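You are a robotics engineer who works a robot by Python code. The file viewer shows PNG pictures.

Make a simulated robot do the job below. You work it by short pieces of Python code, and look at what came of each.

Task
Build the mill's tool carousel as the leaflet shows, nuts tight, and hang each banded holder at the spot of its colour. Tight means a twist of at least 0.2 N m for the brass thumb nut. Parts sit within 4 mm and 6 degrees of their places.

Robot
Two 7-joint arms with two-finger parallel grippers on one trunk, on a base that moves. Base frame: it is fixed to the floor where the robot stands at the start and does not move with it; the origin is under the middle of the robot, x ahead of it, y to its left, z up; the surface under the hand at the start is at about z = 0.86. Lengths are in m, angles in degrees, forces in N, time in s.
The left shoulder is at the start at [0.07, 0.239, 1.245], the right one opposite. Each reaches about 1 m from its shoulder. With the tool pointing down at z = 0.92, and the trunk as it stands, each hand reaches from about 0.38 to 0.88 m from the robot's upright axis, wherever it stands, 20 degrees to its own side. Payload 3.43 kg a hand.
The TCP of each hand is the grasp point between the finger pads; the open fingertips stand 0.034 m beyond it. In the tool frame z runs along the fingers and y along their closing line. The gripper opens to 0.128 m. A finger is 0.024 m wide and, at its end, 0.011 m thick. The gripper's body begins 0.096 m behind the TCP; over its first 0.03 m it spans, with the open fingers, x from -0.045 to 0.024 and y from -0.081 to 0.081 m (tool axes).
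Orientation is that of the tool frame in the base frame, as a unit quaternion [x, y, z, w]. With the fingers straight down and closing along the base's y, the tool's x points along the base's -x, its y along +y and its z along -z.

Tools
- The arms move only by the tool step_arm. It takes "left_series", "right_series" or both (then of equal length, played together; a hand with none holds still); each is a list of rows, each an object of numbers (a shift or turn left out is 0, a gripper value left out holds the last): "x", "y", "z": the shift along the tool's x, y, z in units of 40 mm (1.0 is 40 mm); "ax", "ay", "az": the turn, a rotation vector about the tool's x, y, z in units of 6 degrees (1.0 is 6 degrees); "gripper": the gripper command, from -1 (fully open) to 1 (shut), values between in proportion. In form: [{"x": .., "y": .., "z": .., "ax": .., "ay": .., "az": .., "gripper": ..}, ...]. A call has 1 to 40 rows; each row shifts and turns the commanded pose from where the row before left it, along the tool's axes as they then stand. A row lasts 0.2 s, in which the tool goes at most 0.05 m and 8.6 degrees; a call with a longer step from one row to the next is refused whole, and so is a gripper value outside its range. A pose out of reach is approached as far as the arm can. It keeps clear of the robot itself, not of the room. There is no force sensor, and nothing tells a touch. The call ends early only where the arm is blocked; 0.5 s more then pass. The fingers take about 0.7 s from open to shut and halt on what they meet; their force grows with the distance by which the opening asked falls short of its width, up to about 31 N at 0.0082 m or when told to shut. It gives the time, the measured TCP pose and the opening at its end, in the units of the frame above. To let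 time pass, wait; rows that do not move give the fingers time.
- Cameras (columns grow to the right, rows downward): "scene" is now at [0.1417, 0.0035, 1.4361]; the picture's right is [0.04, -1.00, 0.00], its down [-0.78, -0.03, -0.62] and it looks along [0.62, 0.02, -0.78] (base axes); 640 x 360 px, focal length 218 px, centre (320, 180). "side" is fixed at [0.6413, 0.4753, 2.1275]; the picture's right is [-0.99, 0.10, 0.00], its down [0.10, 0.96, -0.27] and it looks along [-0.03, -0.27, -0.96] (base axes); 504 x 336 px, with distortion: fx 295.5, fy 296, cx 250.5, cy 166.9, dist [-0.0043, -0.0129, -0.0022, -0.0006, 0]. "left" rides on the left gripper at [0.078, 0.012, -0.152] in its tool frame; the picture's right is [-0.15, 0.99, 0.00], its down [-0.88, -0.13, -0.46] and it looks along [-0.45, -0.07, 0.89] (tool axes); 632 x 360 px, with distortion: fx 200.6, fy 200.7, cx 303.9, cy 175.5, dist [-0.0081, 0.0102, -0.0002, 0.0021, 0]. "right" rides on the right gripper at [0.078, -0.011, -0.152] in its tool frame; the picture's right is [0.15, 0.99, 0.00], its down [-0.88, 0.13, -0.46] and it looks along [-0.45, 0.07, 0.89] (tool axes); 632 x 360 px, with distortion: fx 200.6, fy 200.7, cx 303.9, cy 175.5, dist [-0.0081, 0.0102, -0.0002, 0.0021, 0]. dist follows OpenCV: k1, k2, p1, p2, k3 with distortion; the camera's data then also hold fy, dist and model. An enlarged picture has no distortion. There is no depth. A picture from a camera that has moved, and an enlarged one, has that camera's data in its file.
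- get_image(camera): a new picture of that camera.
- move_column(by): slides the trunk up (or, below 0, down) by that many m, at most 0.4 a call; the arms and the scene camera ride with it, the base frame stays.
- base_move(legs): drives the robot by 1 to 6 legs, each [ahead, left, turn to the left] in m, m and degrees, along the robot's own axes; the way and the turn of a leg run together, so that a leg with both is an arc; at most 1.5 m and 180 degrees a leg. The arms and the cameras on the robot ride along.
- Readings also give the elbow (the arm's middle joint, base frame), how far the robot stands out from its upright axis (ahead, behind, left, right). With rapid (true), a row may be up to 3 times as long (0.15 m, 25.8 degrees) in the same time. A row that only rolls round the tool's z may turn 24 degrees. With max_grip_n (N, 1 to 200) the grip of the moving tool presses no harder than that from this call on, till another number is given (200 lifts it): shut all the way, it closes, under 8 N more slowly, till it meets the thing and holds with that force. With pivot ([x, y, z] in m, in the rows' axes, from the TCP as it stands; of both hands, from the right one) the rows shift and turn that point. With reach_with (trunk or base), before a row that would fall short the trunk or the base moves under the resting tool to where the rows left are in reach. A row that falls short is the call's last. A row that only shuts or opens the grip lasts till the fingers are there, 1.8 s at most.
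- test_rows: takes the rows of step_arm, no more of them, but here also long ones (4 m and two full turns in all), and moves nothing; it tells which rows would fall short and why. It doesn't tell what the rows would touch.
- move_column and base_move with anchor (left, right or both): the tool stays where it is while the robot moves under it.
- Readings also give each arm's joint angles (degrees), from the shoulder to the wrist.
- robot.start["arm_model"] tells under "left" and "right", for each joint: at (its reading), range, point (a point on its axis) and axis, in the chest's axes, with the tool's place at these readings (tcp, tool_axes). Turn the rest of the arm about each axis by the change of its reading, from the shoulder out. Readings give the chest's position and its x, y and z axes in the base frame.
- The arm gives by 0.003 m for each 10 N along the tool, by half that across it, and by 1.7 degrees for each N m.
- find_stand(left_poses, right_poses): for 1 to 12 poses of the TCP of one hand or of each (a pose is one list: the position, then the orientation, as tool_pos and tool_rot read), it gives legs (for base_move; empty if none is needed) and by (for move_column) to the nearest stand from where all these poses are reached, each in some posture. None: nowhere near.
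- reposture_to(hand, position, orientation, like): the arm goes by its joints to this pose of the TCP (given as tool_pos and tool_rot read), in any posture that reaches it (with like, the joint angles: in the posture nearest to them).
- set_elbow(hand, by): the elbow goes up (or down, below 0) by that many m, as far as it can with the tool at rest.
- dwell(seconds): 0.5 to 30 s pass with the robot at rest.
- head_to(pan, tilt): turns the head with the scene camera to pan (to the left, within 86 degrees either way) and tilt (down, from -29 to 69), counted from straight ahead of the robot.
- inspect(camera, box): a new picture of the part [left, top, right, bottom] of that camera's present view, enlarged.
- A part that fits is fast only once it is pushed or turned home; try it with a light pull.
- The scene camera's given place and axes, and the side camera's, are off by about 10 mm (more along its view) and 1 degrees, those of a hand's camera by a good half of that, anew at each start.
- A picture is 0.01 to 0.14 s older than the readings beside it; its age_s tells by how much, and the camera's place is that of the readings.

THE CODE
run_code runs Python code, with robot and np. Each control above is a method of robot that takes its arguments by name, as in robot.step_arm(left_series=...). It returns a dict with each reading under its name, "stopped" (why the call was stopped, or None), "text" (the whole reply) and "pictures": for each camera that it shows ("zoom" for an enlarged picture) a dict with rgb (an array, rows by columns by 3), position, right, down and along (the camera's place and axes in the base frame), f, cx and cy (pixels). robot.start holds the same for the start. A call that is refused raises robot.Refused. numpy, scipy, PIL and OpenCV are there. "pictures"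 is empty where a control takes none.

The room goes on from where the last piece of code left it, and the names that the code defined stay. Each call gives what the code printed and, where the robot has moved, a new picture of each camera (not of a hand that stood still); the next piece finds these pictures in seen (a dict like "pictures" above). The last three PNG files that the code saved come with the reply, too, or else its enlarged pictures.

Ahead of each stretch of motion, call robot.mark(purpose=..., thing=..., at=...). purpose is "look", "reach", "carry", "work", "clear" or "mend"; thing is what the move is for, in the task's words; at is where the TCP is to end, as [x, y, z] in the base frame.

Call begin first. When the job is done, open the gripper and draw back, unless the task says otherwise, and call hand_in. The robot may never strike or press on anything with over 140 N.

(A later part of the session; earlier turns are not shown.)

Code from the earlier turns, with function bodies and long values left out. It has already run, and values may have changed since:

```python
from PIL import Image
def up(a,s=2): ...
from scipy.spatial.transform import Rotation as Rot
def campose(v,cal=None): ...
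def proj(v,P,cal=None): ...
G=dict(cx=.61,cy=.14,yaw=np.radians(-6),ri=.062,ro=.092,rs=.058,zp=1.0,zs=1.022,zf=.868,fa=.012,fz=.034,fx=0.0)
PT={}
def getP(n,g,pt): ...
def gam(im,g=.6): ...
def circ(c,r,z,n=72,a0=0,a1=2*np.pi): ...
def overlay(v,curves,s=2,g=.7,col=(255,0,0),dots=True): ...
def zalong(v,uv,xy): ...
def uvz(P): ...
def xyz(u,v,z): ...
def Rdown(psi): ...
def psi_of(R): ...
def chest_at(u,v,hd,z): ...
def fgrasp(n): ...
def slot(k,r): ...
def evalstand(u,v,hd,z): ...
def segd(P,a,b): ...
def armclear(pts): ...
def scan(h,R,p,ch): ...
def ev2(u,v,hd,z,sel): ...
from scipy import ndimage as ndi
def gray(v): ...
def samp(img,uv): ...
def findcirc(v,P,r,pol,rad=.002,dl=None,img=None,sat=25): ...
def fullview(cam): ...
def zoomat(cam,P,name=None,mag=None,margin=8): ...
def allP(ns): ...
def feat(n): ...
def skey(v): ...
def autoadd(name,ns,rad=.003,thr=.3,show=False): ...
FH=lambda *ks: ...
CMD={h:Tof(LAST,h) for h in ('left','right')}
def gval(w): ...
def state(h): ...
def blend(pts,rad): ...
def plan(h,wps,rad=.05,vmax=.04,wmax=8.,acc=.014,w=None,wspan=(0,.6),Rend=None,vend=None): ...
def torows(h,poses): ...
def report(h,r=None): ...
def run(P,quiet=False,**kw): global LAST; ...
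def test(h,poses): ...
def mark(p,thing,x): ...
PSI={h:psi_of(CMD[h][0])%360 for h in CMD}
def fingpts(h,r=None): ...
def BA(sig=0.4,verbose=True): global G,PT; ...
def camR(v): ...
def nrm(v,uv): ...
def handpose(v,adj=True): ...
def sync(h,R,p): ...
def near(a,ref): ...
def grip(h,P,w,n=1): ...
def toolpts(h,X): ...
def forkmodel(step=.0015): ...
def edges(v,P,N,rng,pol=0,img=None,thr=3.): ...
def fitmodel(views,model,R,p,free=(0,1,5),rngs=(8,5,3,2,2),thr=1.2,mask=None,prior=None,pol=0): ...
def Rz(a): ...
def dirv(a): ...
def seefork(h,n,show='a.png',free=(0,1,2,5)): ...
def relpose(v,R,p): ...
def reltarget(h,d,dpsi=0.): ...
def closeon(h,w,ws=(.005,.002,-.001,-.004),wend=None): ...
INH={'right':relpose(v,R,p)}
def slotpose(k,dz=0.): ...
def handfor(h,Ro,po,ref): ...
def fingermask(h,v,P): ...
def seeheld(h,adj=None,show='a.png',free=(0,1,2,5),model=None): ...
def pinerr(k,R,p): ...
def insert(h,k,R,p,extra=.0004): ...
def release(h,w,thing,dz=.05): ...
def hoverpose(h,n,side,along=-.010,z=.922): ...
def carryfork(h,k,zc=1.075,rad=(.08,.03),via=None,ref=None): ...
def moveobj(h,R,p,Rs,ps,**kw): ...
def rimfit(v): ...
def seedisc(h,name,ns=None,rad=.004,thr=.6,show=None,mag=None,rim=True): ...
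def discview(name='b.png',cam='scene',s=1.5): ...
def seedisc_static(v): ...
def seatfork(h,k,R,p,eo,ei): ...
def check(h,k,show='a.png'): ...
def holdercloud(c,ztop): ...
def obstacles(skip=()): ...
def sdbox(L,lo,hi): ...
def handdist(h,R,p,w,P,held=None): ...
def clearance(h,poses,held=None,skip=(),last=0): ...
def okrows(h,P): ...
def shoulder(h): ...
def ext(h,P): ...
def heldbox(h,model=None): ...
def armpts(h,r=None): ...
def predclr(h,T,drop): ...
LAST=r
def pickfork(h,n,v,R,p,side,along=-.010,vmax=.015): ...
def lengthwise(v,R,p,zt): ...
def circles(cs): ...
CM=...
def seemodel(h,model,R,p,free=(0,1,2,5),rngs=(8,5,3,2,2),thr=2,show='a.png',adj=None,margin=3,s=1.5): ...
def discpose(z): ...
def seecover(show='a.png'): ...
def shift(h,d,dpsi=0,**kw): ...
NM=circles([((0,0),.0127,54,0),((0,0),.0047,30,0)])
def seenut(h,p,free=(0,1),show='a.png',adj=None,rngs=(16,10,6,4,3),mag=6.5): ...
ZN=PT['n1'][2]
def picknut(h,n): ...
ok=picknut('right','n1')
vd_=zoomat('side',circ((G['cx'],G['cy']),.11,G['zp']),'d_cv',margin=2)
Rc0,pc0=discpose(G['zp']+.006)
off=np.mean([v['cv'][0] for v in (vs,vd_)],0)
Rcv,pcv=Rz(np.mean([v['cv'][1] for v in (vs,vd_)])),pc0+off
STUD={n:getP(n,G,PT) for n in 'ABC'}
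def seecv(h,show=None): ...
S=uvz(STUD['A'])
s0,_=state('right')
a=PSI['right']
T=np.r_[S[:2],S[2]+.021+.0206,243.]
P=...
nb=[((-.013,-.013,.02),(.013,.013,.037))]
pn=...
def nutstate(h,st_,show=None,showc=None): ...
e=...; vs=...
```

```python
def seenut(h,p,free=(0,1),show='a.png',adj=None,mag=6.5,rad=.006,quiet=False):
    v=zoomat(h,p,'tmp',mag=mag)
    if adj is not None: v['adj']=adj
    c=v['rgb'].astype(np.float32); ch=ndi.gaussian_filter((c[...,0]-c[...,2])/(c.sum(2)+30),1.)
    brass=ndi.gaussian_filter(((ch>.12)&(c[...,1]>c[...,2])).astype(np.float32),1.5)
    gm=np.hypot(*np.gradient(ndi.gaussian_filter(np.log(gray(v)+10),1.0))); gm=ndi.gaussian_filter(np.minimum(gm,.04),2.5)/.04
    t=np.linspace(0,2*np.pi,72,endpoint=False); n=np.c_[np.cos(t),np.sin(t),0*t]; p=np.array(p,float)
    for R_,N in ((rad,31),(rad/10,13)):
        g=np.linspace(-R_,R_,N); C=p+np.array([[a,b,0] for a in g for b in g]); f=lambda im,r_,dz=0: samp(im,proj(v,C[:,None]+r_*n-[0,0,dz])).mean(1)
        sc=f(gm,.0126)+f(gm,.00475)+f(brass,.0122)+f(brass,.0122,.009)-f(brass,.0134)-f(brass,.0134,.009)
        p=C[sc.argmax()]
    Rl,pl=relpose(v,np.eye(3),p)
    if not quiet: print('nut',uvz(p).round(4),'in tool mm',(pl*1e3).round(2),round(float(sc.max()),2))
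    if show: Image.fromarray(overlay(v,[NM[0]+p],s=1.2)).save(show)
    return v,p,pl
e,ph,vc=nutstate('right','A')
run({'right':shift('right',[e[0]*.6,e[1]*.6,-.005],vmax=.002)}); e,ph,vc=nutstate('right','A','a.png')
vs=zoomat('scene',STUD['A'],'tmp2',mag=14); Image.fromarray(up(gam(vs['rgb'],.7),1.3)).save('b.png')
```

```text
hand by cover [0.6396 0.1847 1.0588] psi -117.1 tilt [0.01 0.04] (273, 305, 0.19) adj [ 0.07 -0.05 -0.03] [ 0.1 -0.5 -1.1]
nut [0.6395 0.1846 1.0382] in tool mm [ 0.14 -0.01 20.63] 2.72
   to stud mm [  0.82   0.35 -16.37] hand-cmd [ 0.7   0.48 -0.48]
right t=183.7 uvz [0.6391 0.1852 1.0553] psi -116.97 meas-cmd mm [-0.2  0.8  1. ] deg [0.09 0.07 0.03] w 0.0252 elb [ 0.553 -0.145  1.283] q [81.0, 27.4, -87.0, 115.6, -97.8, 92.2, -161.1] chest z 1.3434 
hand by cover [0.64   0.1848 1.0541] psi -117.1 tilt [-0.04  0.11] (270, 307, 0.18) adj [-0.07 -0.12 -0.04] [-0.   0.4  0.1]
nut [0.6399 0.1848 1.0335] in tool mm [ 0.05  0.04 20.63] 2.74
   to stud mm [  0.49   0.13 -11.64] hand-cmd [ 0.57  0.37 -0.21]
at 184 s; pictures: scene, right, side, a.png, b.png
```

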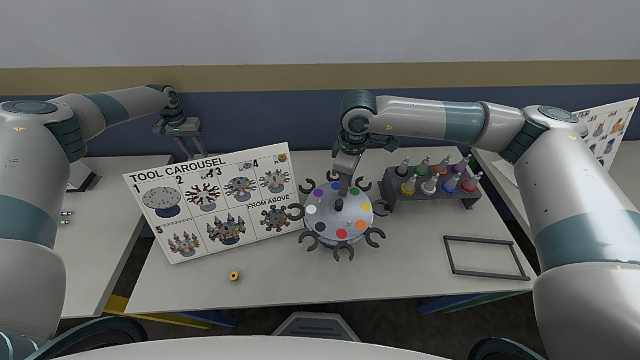

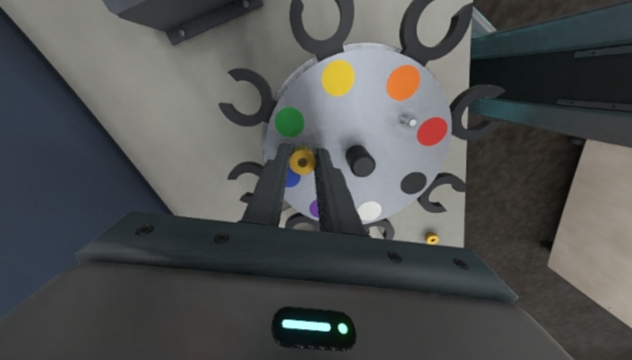

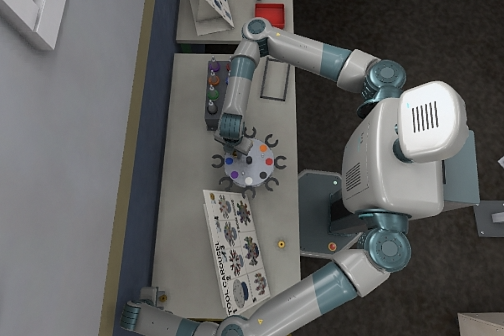

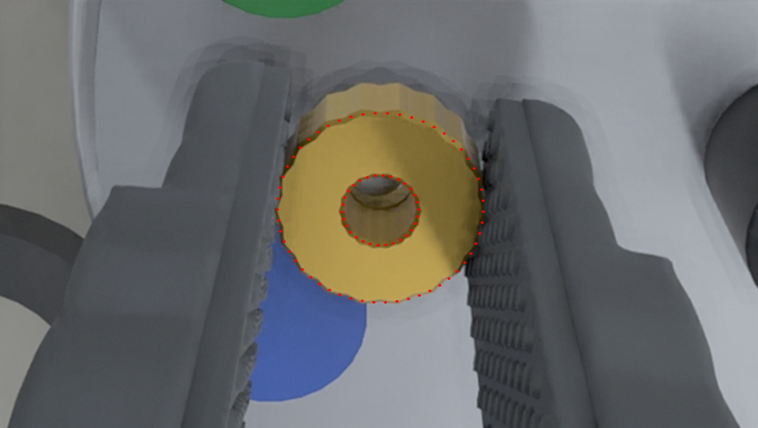

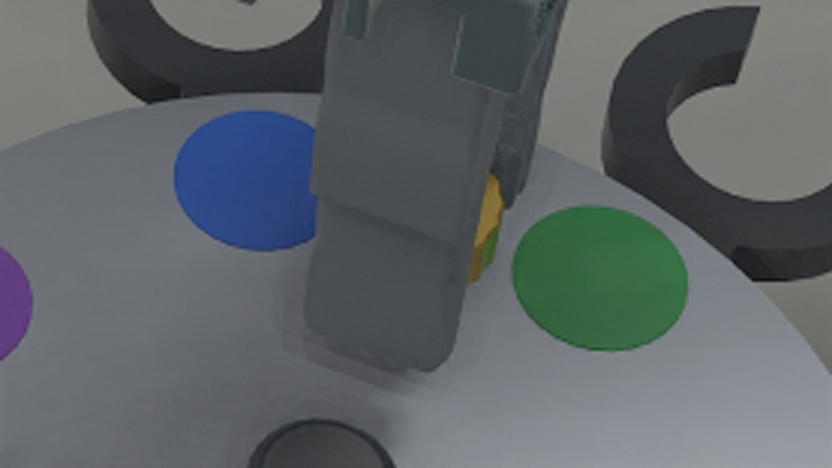

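```python
mark('work','thumb nut',np.r_[uvz(STUD['A'])[:2],1.0393])
z0=(ph-CMD['right'][1])[2]
for i in range(4):
    run({'right':shift('right',[0,0,-.0035],vmax=.002)},quiet=True); e,ph,vc=nutstate('right','A','a.png')
    if (ph-CMD['right'][1])[2]-z0>.001: break
print(LAST['right_gripper_width'])
```

```text
hand by cover [0.6398 0.1848 1.0497] psi -117.1 tilt [0.04 0.07] (274, 313, 0.2) adj [ 0.01 -0.1  -0.03] [-0.3 -0.9  1.3]
nut [0.6398 0.1847 1.0291] in tool mm [ 0.14 -0.01 20.63] 2.73
   to stud mm [ 0.56  0.29 -7.28] hand-cmd [ 0.45  0.32 -1.07]
hand by cover [0.6405 0.1846 1.0466] psi -117.1 tilt [-0.01  0.07] (266, 309, 0.19) adj [-0.07 -0.11 -0.07] [-0.3  0.5 -0.1]
nut [0.6404 0.1845 1.026 ] in tool mm [ 0.14 -0.01 20.63] 2.76
   to stud mm [-0.03  0.49 -4.14] hand-cmd [ 1.07  0.12 -0.7 ]
hand by cover [0.6404 0.1846 1.0466] psi -117.1 tilt [0.03 0.01] (273, 316, 0.19) adj [-0.09 -0.12 -0.08] [-0.4  0.5 -0.1]
nut [0.6404 0.1845 1.026 ] in tool mm [ 0.14 -0.01 20.63] 2.75
   to stud mm [ 0.    0.47 -4.16] hand-cmd [1.02 0.16 2.81]
0.0252
at 186 s; pictures: scene, right, side, a.png
```

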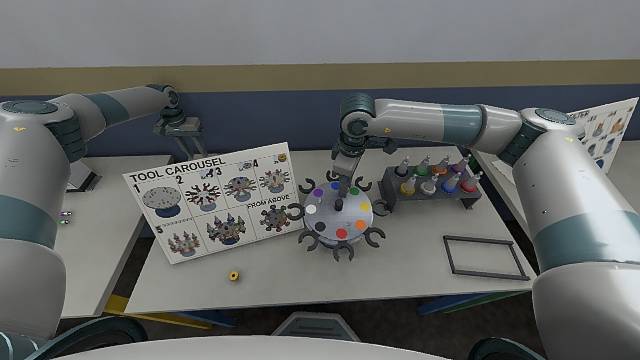

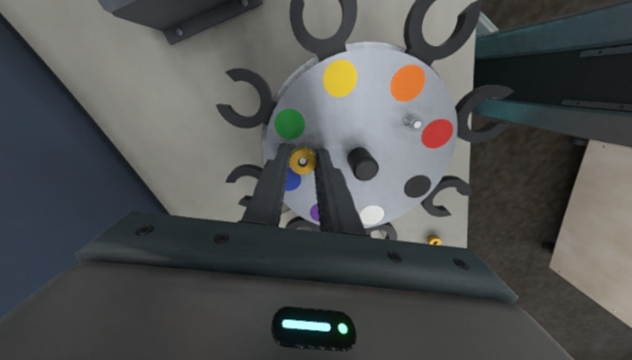

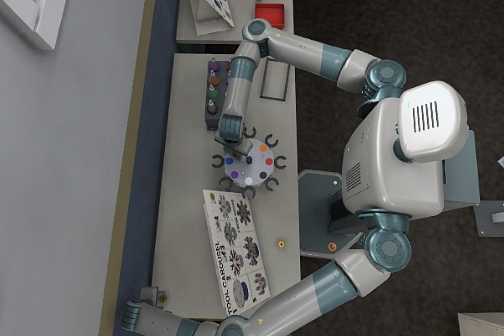

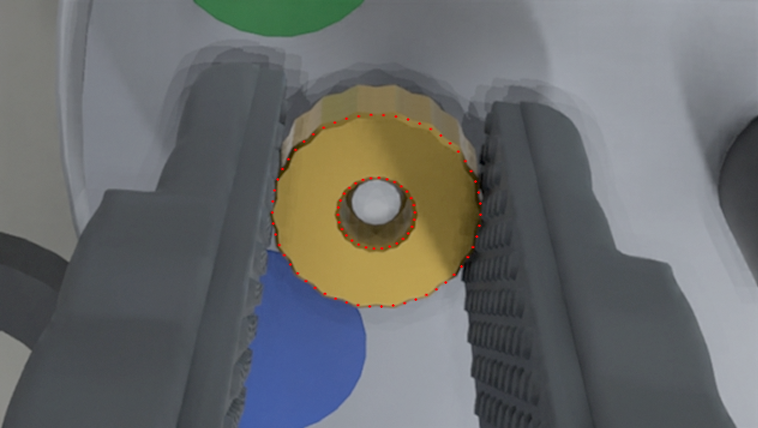

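```python
def roll(h,deg,P=None,step=23.5,w=None):
    """turn about the tool's z; deg>0 is clockwise from above"""
    P=list(P or []); R,p,_,a=P[-1] if P else (CMD[h][0],CMD[h][1],None,PSI[h])
    n=int(np.ceil(abs(deg)/step))
    while True:
        prof=np.ones(n); 
        if n>=3: prof[0]=prof[-1]=.55
        d=prof/prof.sum()*deg
        if np.abs(d).max()<=step: break
        n+=1
    for c in np.cumsum(d): P.append((R@Rot.from_euler('z',np.radians(c)).as_matrix(),p,w,a-c))
    return P
def allow(r=None):
    return [l for l in (r or LAST)['text'].split('\n') if 'allow' in l]
r=run({'right':roll('right',320)}); print(allow())
e,ph,vc=nutstate('right','A','a.png'); print('psi lag',psi_of(handpose(vc)[0])-near(PSI['right'],psi_of(handpose(vc)[0])))
```

```text
right t=190.1 uvz [0.6403 0.1859 1.0451] psi -76.76 meas-cmd mm [0.9 1.4 1.3] deg [-0.2  -0.28  0.24] w 0.0252 elb [ 0.542 -0.135  1.217] q [70.4, 26.0, -75.2, 115.4, -104.1, 102.6, 156.4] chest z 1.3442 
["right joints allow a turn about the tool's z of: [20.0, -330.0]"]
hand by cover [0.6404 0.1848 1.0455] psi -76.8 tilt [ 0.27 -0.25] (237, 271, 0.23) adj [-0.05  0.02  0.03] [ 0.4 -0.3 -0.5]
nut [0.6405 0.1846 1.0248] in tool mm [ 0.13  0.04 20.63] 2.79
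   to stud mm [-0.1   0.41 -3.01] hand-cmd [0.99 0.32 1.66]
psi lag 0.192503978960616
at 190 s; pictures: scene, right, side, a.png
```

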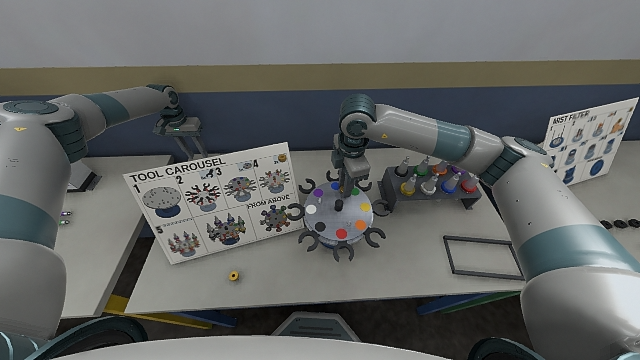

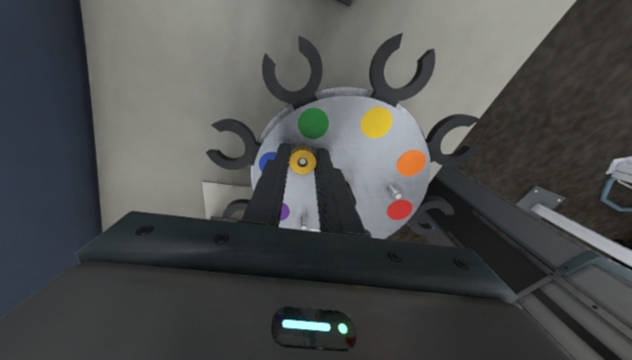

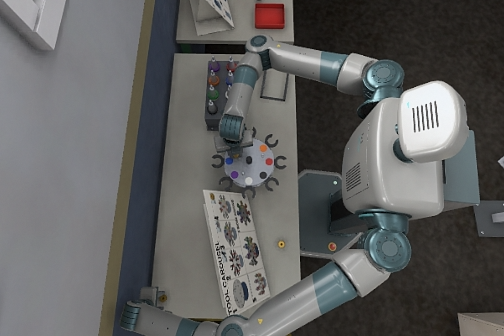

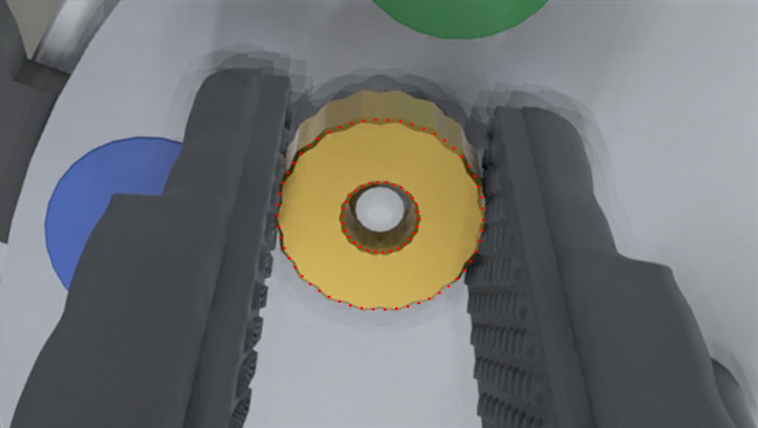

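```python
def nutheight(h,st_,show=None):
    """nut top from the hand camera: its axis is the stud's"""
    vc=seecv(h); Rh,ph=handpose(vc); S=STUD[st_]; p0=np.r_[S[:2],NZ[st_]]
    v,pn,pl=seenut(h,p0,adj=vc['adj'],show=show,quiet=True,rad=.004)
    z=zalong(v,proj(v,pn),S); NZ[st_]=z
    lag=(psi_of(Rh)-PSI[h]+180)%360-180
    print('   nut top over cover %.2f mm'%((z-pcv[2])*1e3),'hand over cover %.2f'%((ph[2]-pcv[2])*1e3),'hand off axis',(uvz(ph-S)[:2]*1e3).round(2),'psi lag %.2f'%lag,'w',LAST[h+'_gripper_width'],'elbow',uvz(np.array(LAST[h+'_elbow'])).round(3),'q7',LAST[h+'_joint angles'][6])
    return z-pcv[2],lag,v,pn
NZ={'A':1.0248}
def stroke(h,back=325,fwd=325):
    P=grip(h,[],.036); P=roll(h,-back,P); P=grip(h,P,.029); P=grip(h,P,.0155); P=roll(h,fwd,P)
    return run({h:P},quiet=True)
nutheight('right','A')
for i in range(4):
    r=stroke('right'); hgt,lag,v,pn=nutheight('right','A','a.png')
    if r['stopped'] or lag>.8 or hgt<.016: break
```

```text
hand by cover [0.6404 0.1848 1.0455] psi -76.8 tilt [ 0.28 -0.24] (234, 272, 0.23) adj [-0.04  0.01  0.03] [ 0.4 -0.3 -0.5]
   nut top over cover 20.19 mm hand over cover 41.82 hand off axis [ 0.  -0.2] psi lag 0.19 w 0.0252 elbow [ 0.542 -0.135  1.217] q7 156.4
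hand by cover [0.6405 0.1851 1.0427] psi -77.1 tilt [-0.06 -0.13] (240, 274, 0.2) adj [-0.12 -0.03 -0.06] [-0.5  0.3 -0.6]
   nut top over cover 19.03 mm hand over cover 39.03 hand off axis [0.11 0.16] psi lag -0.07 w 0.0252 elbow [ 0.545 -0.134  1.22 ] q7 156.6
hand by cover [0.6404 0.185  1.0429] psi -77.2 tilt [ 0.24 -0.2 ] (241, 274, 0.24) adj [-0.14 -0.07 -0.06] [-0.4 -0.8  0.5]
   nut top over cover 17.89 mm hand over cover 39.19 hand off axis [-0.    0.02] psi lag -0.25 w 0.025 elbow [ 0.542 -0.137  1.218] q7 157.0
hand by cover [0.6406 0.1848 1.0425] psi -77.1 tilt [-0.   -0.17] (246, 272, 0.24) adj [-0.05 -0.03 -0.02] [-0.6  0.3  1.1]
   nut top over cover 16.72 mm hand over cover 38.87 hand off axis [ 0.2 -0.2] psi lag -0.05 w 0.025 elbow [ 0.541 -0.134  1.219] q7 156.6
hand by cover [0.6402 0.186  1.0439] psi -76.5 tilt [ 0.13 -0.09] (245, 272, 0.2) adj [-0.17 -0.05  0.01] [0.7 1.3 0.9]
   nut top over cover 16.22 mm hand over cover 40.19 hand off axis [-0.18  1.  ] psi lag 0.53 w 0.0242 elbow [ 0.546 -0.137  1.222] q7 156.3
at 223 s; pictures: scene, side, a.png
```

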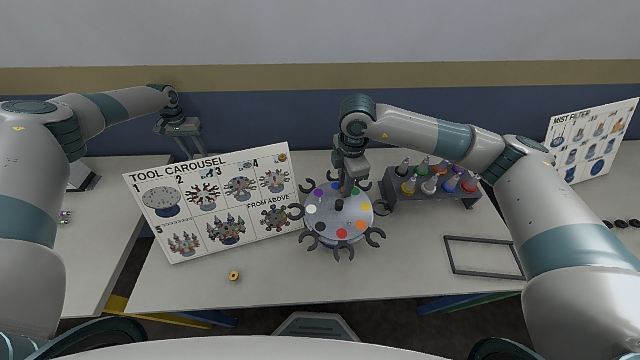

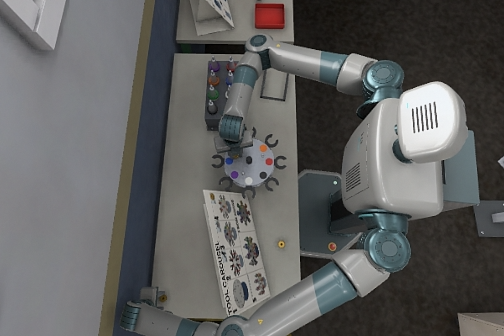

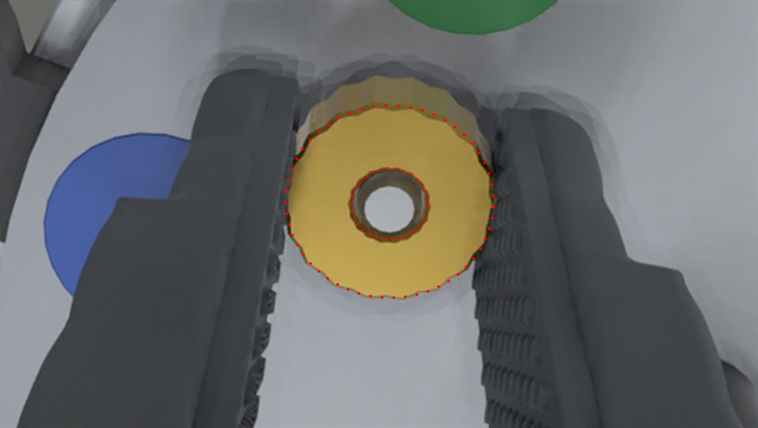

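```python
def knurl(v,pn):
    t=np.linspace(0,2*np.pi,360,endpoint=False); n=np.c_[np.cos(t),np.sin(t),0*t]; a=samp(gray(v),proj(v,pn+.0126*n)); a=a-ndi.gaussian_filter1d(a,10,mode='wrap')
    F=[(k,np.abs((a*np.exp(-1j*k*t)).mean()).round(2),np.degrees(np.angle((a*np.exp(1j*k*t)).mean())/k).round(1)) for k in (16,18,20)]; return F
print(knurl(v,pn)); lag0=lag
release('right',.040,'thumb nut')
hgt,lag,v,pn=nutheight('right','A','a.png'); print(knurl(v,pn)); print('spring-back %.2f deg -> %.2f N m'%(lag0-lag,(lag0-lag)/1.7))
```

```text
[(16, np.float64(1.58), np.float64(10.5)), (18, np.float64(5.85), np.float64(-8.0)), (20, np.float64(0.99), np.float64(-2.4))]
hand by cover [0.6402 0.1845 1.0428] psi -77.0 tilt [ 0.07 -0.1 ] (234, 268, 0.21) adj [-0.09 -0.1  -0.14] [ 0.   0.2 -0.6]
   nut top over cover 16.07 mm hand over cover 39.09 hand off axis [-0.15 -0.46] psi lag -0.03 w 0.0395 elbow [ 0.542 -0.134  1.219] q7 156.7
[(16, np.float64(2.41), np.float64(-10.6)), (18, np.float64(7.92), np.float64(-7.8)), (20, np.float64(1.6), np.float64(-4.1))]
spring-back 0.56 deg -> 0.33 N m
at 223 s; pictures: scene, right, side, a.png
```

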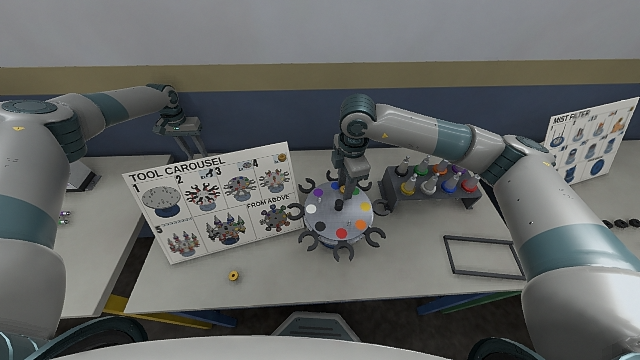

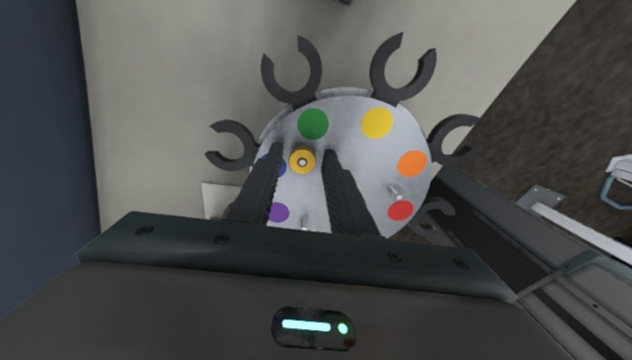

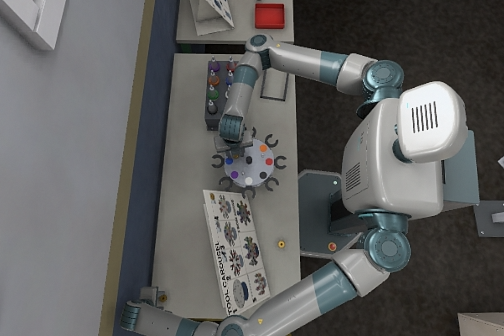

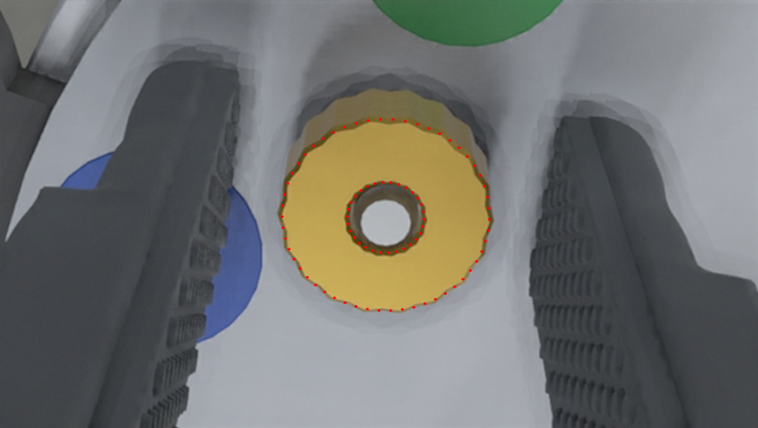

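```python
s0,_=state('right'); a=PSI['right']; T=np.r_[.774,-.04,1.13,-45.]
P=plan('right',[(s0[0],s0[1],1.13,a),T],rad=[.04],w=.058,wspan=(.3,.8))
if okrows('right',P) and clearance('right',P,skip=('disc','studs'))>.012:
    mark('clear','thumb nut',T); run({'right':P})
def picknut(h,n):
    v,p,pl=seenut(h,PT[n],show=None); sync(h,*handpose(v)); o=uvz(p)
    mark('reach','thumb nut',np.r_[o[:2],ZN+.0215])
    run({h:plan(h,[np.r_[o[:2],ZN+.0215,PSI[h]]],vmax=.015,acc=.008,vend=.006)})
    v,p,pl=seenut(h,p,show=None)
    if abs(pl[0])>.0015:
        run({h:shift(h,uvz(CMD[h][0]@np.r_[pl[:2],0])*.8)},quiet=True); v,p,pl=seenut(h,p,show=None)
    if abs(pl[0])>.002 or abs(pl[1])>.0035: print('NOT CLOSED'); return False
    r=run({h:closeon(h,.0255,ws=(.012,.006,.002,-.002))}); v,p,pl=seenut(h,p); INH[h]=(np.eye(3),pl)
    return .023<r[h+'_gripper_width']<.027
ok=picknut('left','n2'); print(ok,armclear(armpts('left')))
vs=zoomat('scene',STUD['A'],'tmp2',mag=10); Image.fromarray(up(gam(vs['rgb'],.7),1.3)).save('b.png')
```

```text
clearance {} of 11
right t=226.3 uvz [ 0.7731 -0.0405  1.1286] psi -45.02 meas-cmd mm [-0.9 -0.5 -1.4] deg [ 0.21 -0.44 -0.02] w 0.0586 elb [ 0.495 -0.231  1.318] q [84.9, 42.1, -77.6, 89.7, -94.1, 98.3, 86.0] chest z 1.3416 
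nut [0.9149 0.7347 0.876 ] in tool mm [ 0.23 -2.23 55.91] 2.56
left t=228.5 uvz [0.9131 0.7324 0.8979] psi -179.91 meas-cmd mm [-1.9 -2.4  0.4] deg [-0.33 -0.25  0.  ] w 0.0446 elb [0.594 0.754 1.27 ] q [79.7, 40.0, -109.8, 45.2, 103.9, -65.3, 9.5] chest z 1.3416 
nut [0.9155 0.7333 0.876 ] in tool mm [-0.6   1.46 21.93] 2.47
left t=230.4 uvz [0.9131 0.7325 0.8981] psi -179.91 meas-cmd mm [-1.9 -2.3  0.6] deg [-0.01  0.11  0.  ] w 0.0252 elb [0.599 0.755 1.269] q [79.8, 39.8, -110.0, 45.0, 103.6, -65.6, 9.6] chest z 1.3416 
nut [0.9152 0.7337 0.876 ] in tool mm [-0.75 -0.01 22.48] 2.5
True 0.0687727573321548
at 230 s; pictures: scene, right, left, side, a.png, b.png
```

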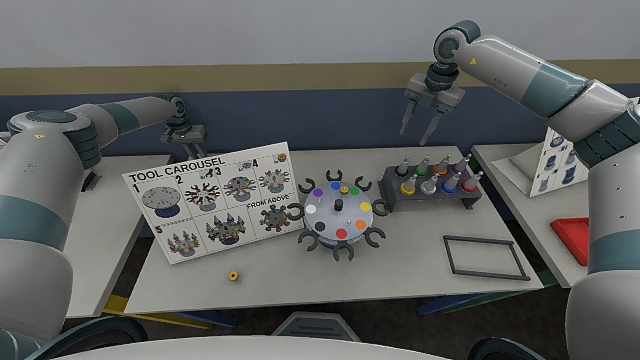

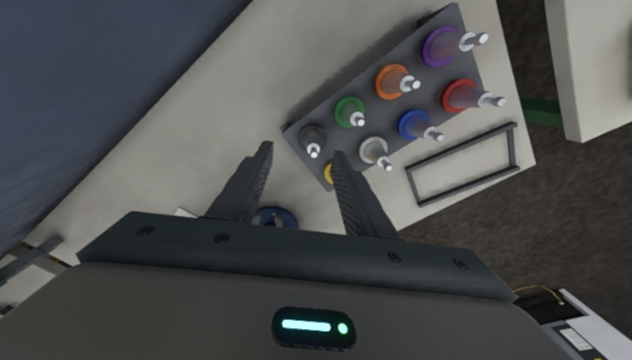

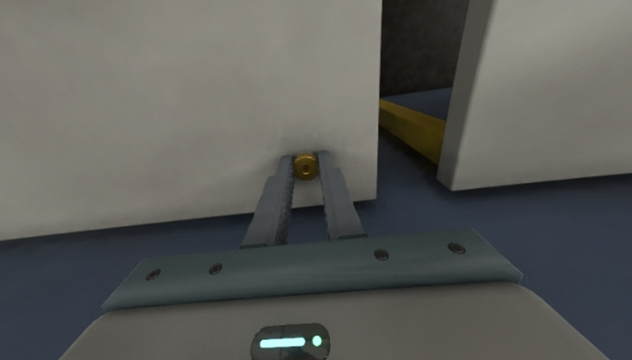

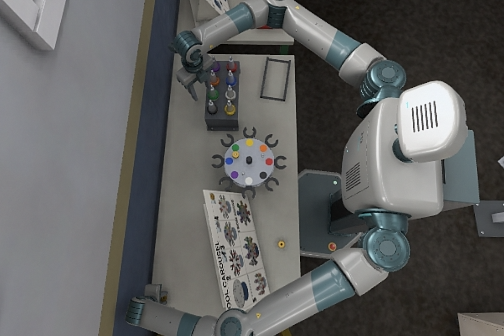

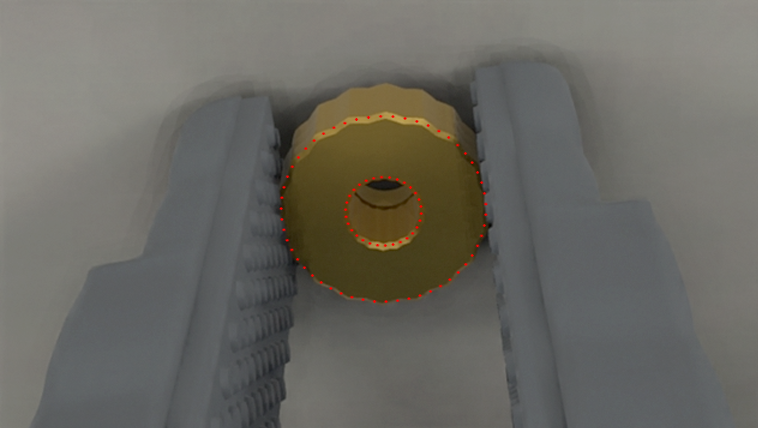

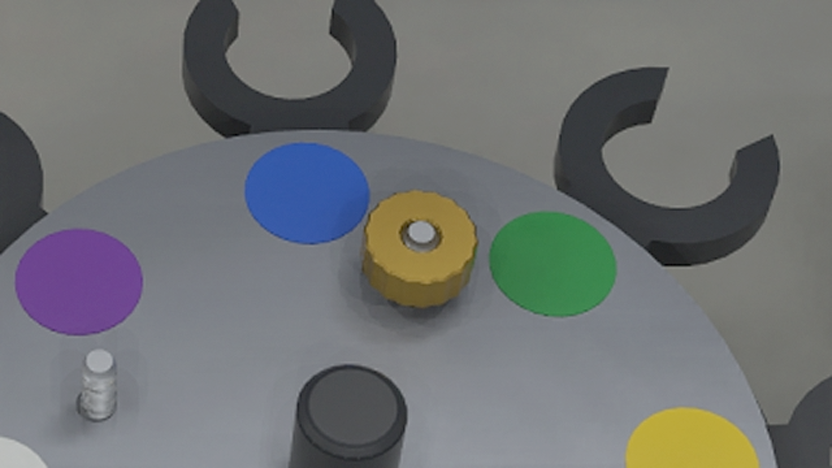

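```python
S=uvz(STUD['B']); s0,_=state('left'); a=PSI['left']; T=np.r_[S[:2],S[2]+.021+INH['left'][1][2],220.]
pc=predclr('left',T,-.13); print(pc); T[3]+=160-pc[2][6]; print(T)
T[:2]-=uvz(Rdown(T[3])@INH['left'][1])[:2]
P=plan('left',[(s0[0]-.006,s0[1],1.06,a),(.85,.26,1.11,a+20),(T[0],T[1],1.11,T[3]),T],rad=[.12,.1,.035],vmax=.036,vend=.008)
if okrows('left',P) and clearance('left',P,held=nb,last=4)>.004:
    mark('carry','thumb nut',T-[0,0,.016,0]); r=run({'left':P}); print(allow())
    e,ph,vc=nutstate('left','B','a.png','b.png')
```

```text
(np.float64(0.181), array([0.658, 0.581, 1.396]), array([  99.,   16., -107.,  116.,   92.,  -73.,  144.]), np.float64(0.0))
[  0.6091   0.2606   1.0653 236.    ]
clearance {'wall': (0.007, 0)} of 27
left t=237.4 uvz [0.6074 0.2602 1.0682] psi -124.25 meas-cmd mm [-1.3  0.2  2.9] deg [-0.26 -0.02 -0.25] w 0.0249 elb [0.647 0.562 1.459] q [107.2, 12.5, -116.5, 116.8, 95.4, -62.4, 160.7] chest z 1.3451 
["left joints allow a turn about the tool's z of: [330.0, -10.0]"]
hand by cover [0.6078 0.2594 1.0671] psi -124.2 tilt [ 0.07 -0.22] (271, 304, 0.18) adj [-0.01  0.06  0.02] [-1.3  1.3  0.4]
nut [0.6083 0.26   1.0446] in tool mm [-0.75 -0.01 22.48] 2.59
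   to stud mm [  0.82   0.59 -22.79] hand-cmd [-0.85 -0.5   1.79]
at 237 s; pictures: scene, left, side, b.png, a.png
```

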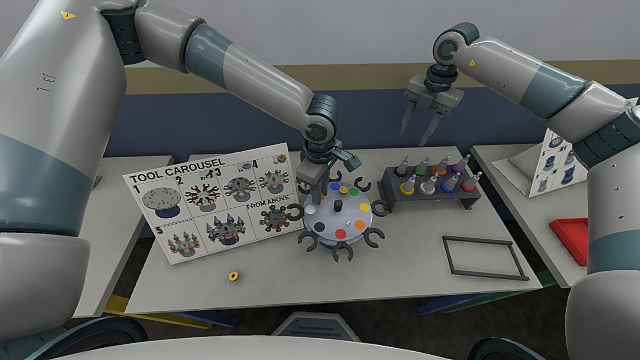

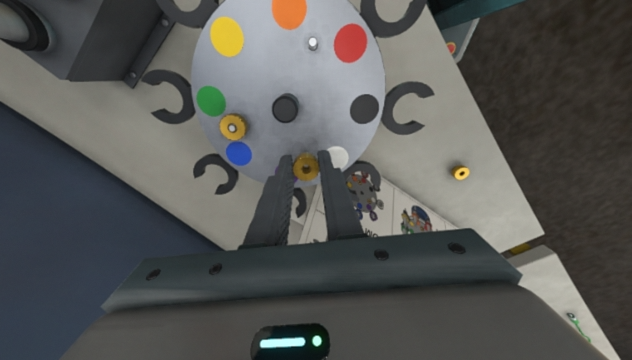

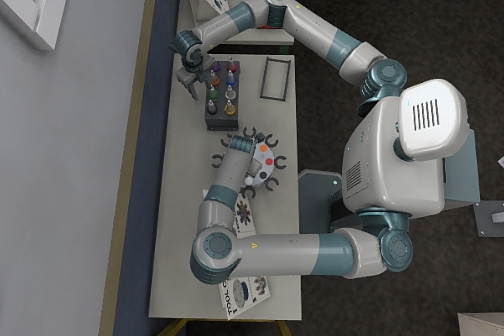

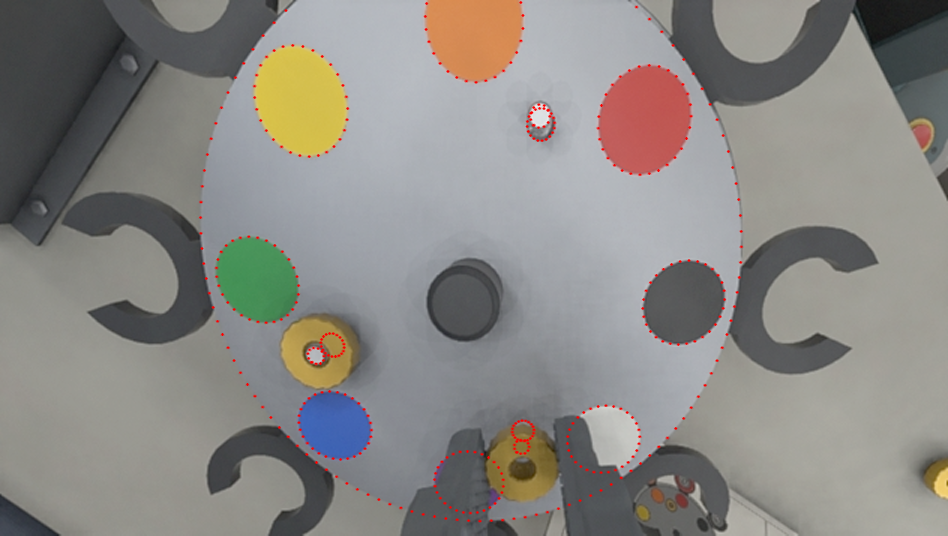

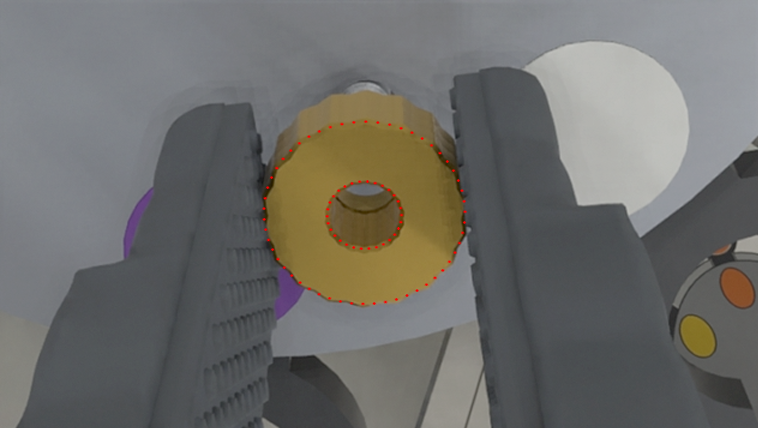

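```python
def threadon(h,st_,e,ph):
    s0,_=state(h); a=PSI[h]; keep=Rot.from_matrix(Rdown(a).T@CMD[h][0]).as_rotvec()
    run({h:plan(h,[np.r_[s0+[e[0]*.85,e[1]*.85,e[2]+.018],a],np.r_[s0+[e[0]*.85,e[1]*.85,e[2]+.0125],a]],rad=.001,vmax=.003,acc=.004,Rend=keep)},quiet=True)
    z0=(ph-CMD[h][1])[2]; zb=ph[2]-xyz(*s0)[2]
    e,ph,vc=nutstate(h,st_); give=(ph-CMD[h][1])[2]-zb; print('give %.1f'%(give*1e3))
    if give>.002 or np.linalg.norm(e[:2])>.0012: print('NOT ON'); return False
    mark('work','thumb nut',np.r_[uvz(STUD[st_])[:2],1.044])
    d=uvz(STUD[st_]-ph)
    run({h:shift(h,[d[0]*.7,d[1]*.7,e[2]+.0035-.003],vmax=.003)},quiet=True); NZ[st_]=pcv[2]+.0213
    hgt,lag,v,pn=nutheight(h,st_,'b.png'); return abs(hgt-.0213)<.0015
if threadon('left','B',e,ph):
    r=run({'left':roll('left',322)}); print(allow()); nutheight('left','B','a.png'); print(armclear(armpts('left')))
```

```text
hand by cover [0.6087 0.2592 1.0569] psi -124.2 tilt [ 0.04 -0.16] (273, 302, 0.18) adj [-0.03 -0.02  0.05] [ 0.6 -0.1 -0.8]
nut [0.6091 0.2599 1.0345] in tool mm [-0.82  0.06 22.48] 2.59
   to stud mm [  0.01   0.68 -12.63] hand-cmd [-0.71 -1.22  1.92]
give 0.1
hand by cover [0.6088 0.26   1.048 ] psi -124.2 tilt [ 0.05 -0.2 ] (273, 301, 0.17) adj [ 0.04  0.03 -0.05] [-0.1  0.7  0.3]
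   nut top over cover 21.92 mm hand over cover 44.38 hand off axis [-0.31 -0.54] psi lag -0.21 w 0.0249 elbow [0.649 0.558 1.442] q7 161.3
left t=243.7 uvz [0.6096 0.2602 1.0479] psi -85.92 meas-cmd mm [-0.1 -1.1  5. ] deg [-0.15 -0.18  0.08] w 0.0249 elb [0.656 0.568 1.417] q [102.2, 13.8, -113.5, 116.2, 91.5, -66.3, -160.3] chest z 1.3437 
["left joints allow a turn about the tool's z of: [10.0, -330.0]"]
hand by cover [0.6092 0.2599 1.0469] psi -85.9 tilt [ 0.17 -0.25] (276, 301, 0.18) adj [-0.04 -0.09 -0.04] [-0.3  0.2  0.5]
   nut top over cover 20.80 mm hand over cover 43.23 hand off axis [ 0.11 -0.62] psi lag 0.11 w 0.0249 elbow [0.656 0.568 1.417] q7 -160.3
0.1780984382050155
at 244 s; pictures: scene, left, side, b.png, a.png
```

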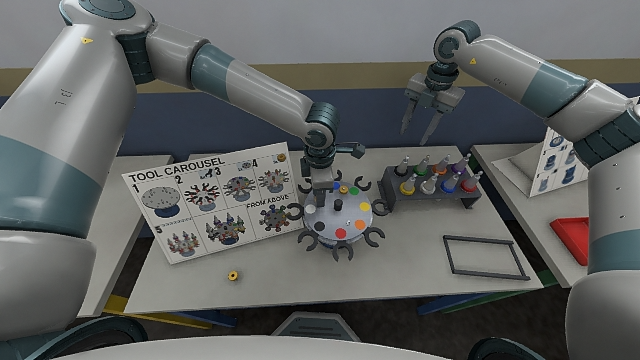

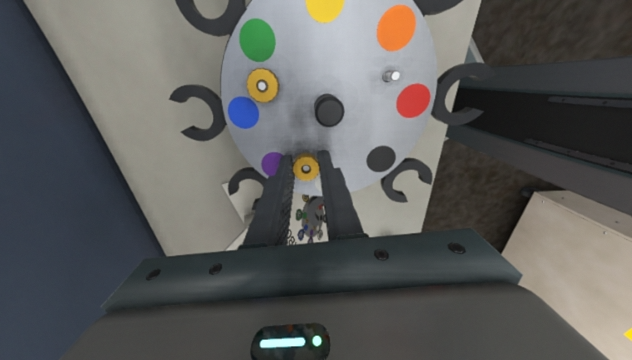

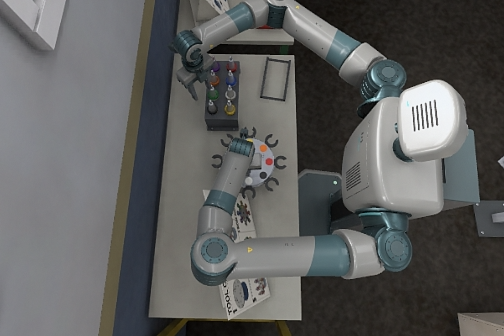

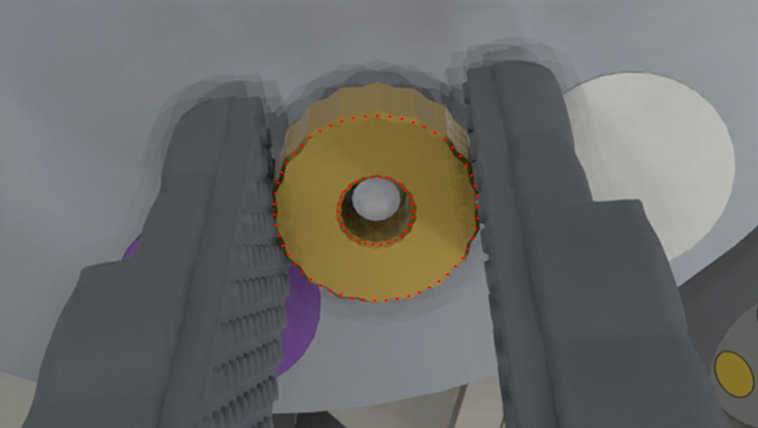

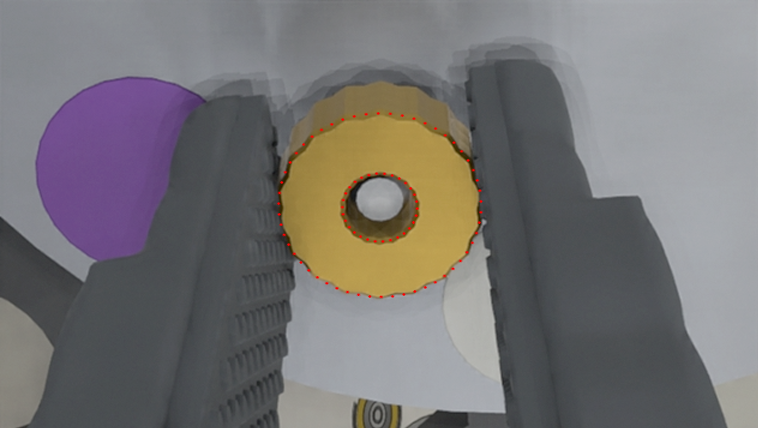

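```python
def screwdown(h,st_,prev,nmax=4):
    for i in range(nmax):
        r=stroke(h); hgt,lag,v,pn=nutheight(h,st_,'a.png'); adv=prev-hgt; prev=hgt; print('   advance %.2f'%(adv*1e3))
        if r['stopped'] or adv<.0008: break
    return hgt,lag,v,pn
hgt,lag,v,pn=screwdown('left','B',.0208)
```

```text
hand by cover [0.6092 0.2598 1.0431] psi -85.8 tilt [ 0.19 -0.27] (265, 296, 0.17) adj [-0.01 -0.02 -0.01] [-0.7  0.9  0.7]
   nut top over cover 19.67 mm hand over cover 39.42 hand off axis [ 0.09 -0.79] psi lag 0.17 w 0.025 elbow [0.653 0.568 1.411] q7 -159.9
   advance 1.13
hand by cover [0.6093 0.2602 1.0436] psi -85.9 tilt [ 0.09 -0.26] (274, 303, 0.19) adj [ 0.02 -0.08 -0.07] [-0.2  1.4 -0.1]
   nut top over cover 18.58 mm hand over cover 39.98 hand off axis [ 0.17 -0.36] psi lag 0.15 w 0.025 elbow [0.654 0.568 1.414] q7 -160.1
   advance 1.09
hand by cover [0.6093 0.2598 1.0432] psi -86.2 tilt [ 0.16 -0.4 ] (276, 298, 0.18) adj [-0.01 -0.1  -0.01] [ 0.4  1.  -0.6]
   nut top over cover 17.35 mm hand over cover 39.51 hand off axis [ 0.16 -0.76] psi lag -0.24 w 0.025 elbow [0.655 0.571 1.413] q7 -160.3
   advance 1.23
hand by cover [0.6092 0.2604 1.0445] psi -85.3 tilt [ 0.27 -0.13] (270, 299, 0.17) adj [ 0.09 -0.08 -0.08] [-0.6  0.7 -1.1]
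   nut top over cover 16.87 mm hand over cover 40.88 hand off axis [ 0.08 -0.14] psi lag 0.74 w 0.0243 elbow [0.657 0.572 1.419] q7 -159.2
   advance 0.48
at 276 s; pictures: scene, side, a.png
```

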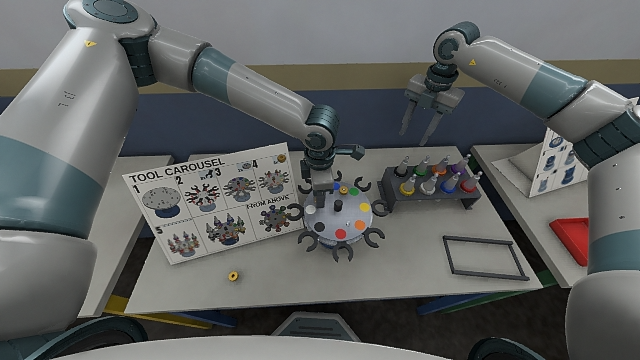

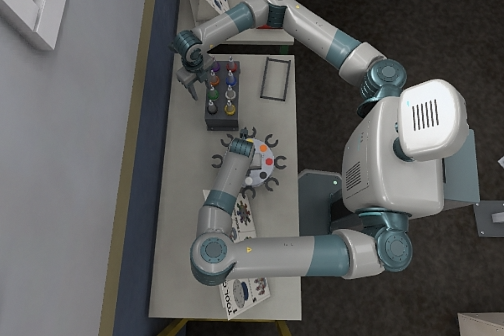

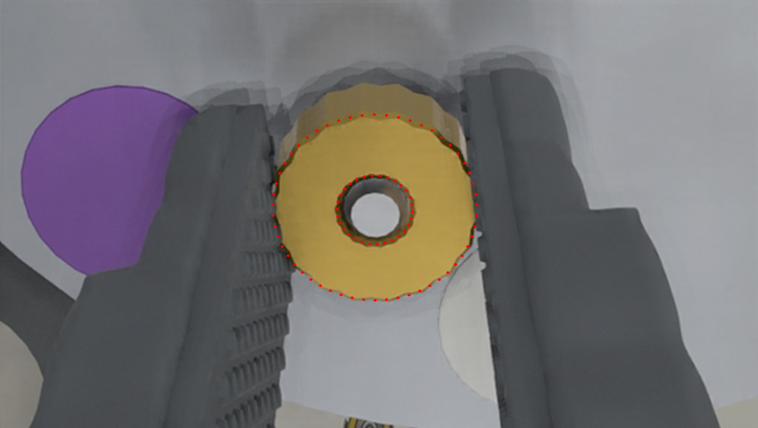

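```python
lag0=lag; release('left',.044,'thumb nut')
hgt,lag,v,pn=nutheight('left','B','a.png'); print('spring-back %.2f deg -> %.2f N m'%(lag0-lag,(lag0-lag)/1.7))
s0,_=state('left'); run({'left':plan('left',[np.r_[s0[:2],1.10,PSI['left']]],vmax=.03)},quiet=True)
n0=uvz(PT['n0']); mark('reach','thumb nut',np.r_[n0[:2],.8975])
x0,y0,h0=LAST['robot x, y, heading']; d=Rot.from_euler('z',-np.radians(h0)).apply(xyz(-.10,-.07,0))
r=robot.base_move(legs=[[float(d[0]),float(d[1]),0.]]); LAST=r; print(r['stopped'],r['robot x, y, heading'],uvz(np.r_[r['robot x, y, heading'][:2],0]))
for h in CMD: sync(h,*handpose(fullview(h))); report(h); print(uvz(shoulder(h)))
vc=seecv('left','b.png')
```

```text
hand by cover [0.6089 0.2599 1.0441] psi -86.3 tilt [ 0.19 -0.06] (284, 310, 0.17) adj [-0.01 -0.01 -0.08] [-0.6  0.9 -0.2]
   nut top over cover 16.76 mm hand over cover 40.46 hand off axis [-0.19 -0.64] psi lag -0.29 w 0.0443 elbow [0.654 0.567 1.417] q7 -160.3
spring-back 1.03 deg -> 0.61 N m
None [0.0659, 0.2297, -12.6] [0.0371 0.2361 0.    ]
left t=281.1 uvz [0.509  0.1914 1.1009] psi -86.32 meas-cmd mm [0.4 0.4 0.3] deg [ 0.01 -0.05 -0.04] w 0.0443 elb [0.545 0.508 1.455] q [106.7, 14.9, -109.8, 117.1, 97.7, -69.3, -162.3] chest z 1.343 
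[0.1344 0.4672 1.3435]
right t=281.1 uvz [ 0.6735 -0.1103  1.1277] psi -44.87 meas-cmd mm [-0.1 -1.   0.3] deg [-0.15 -0.07  0.03] w 0.0586 elb [ 0.393 -0.3    1.321] q [84.8, 41.8, -77.7, 89.4, -94.1, 98.3, 85.9] chest z 1.343 
[ 0.0858 -0.0091  1.3432]
hand by cover [0.5086 0.1896 1.1008] psi -86.2 tilt [0.04 0.01] (301, 330, 0.16) adj [ 0.09 -0.01  0.1 ] [ 0.  -1.7  0. ]
at 281 s; pictures: scene, right, left, side, a.png, b.png
```

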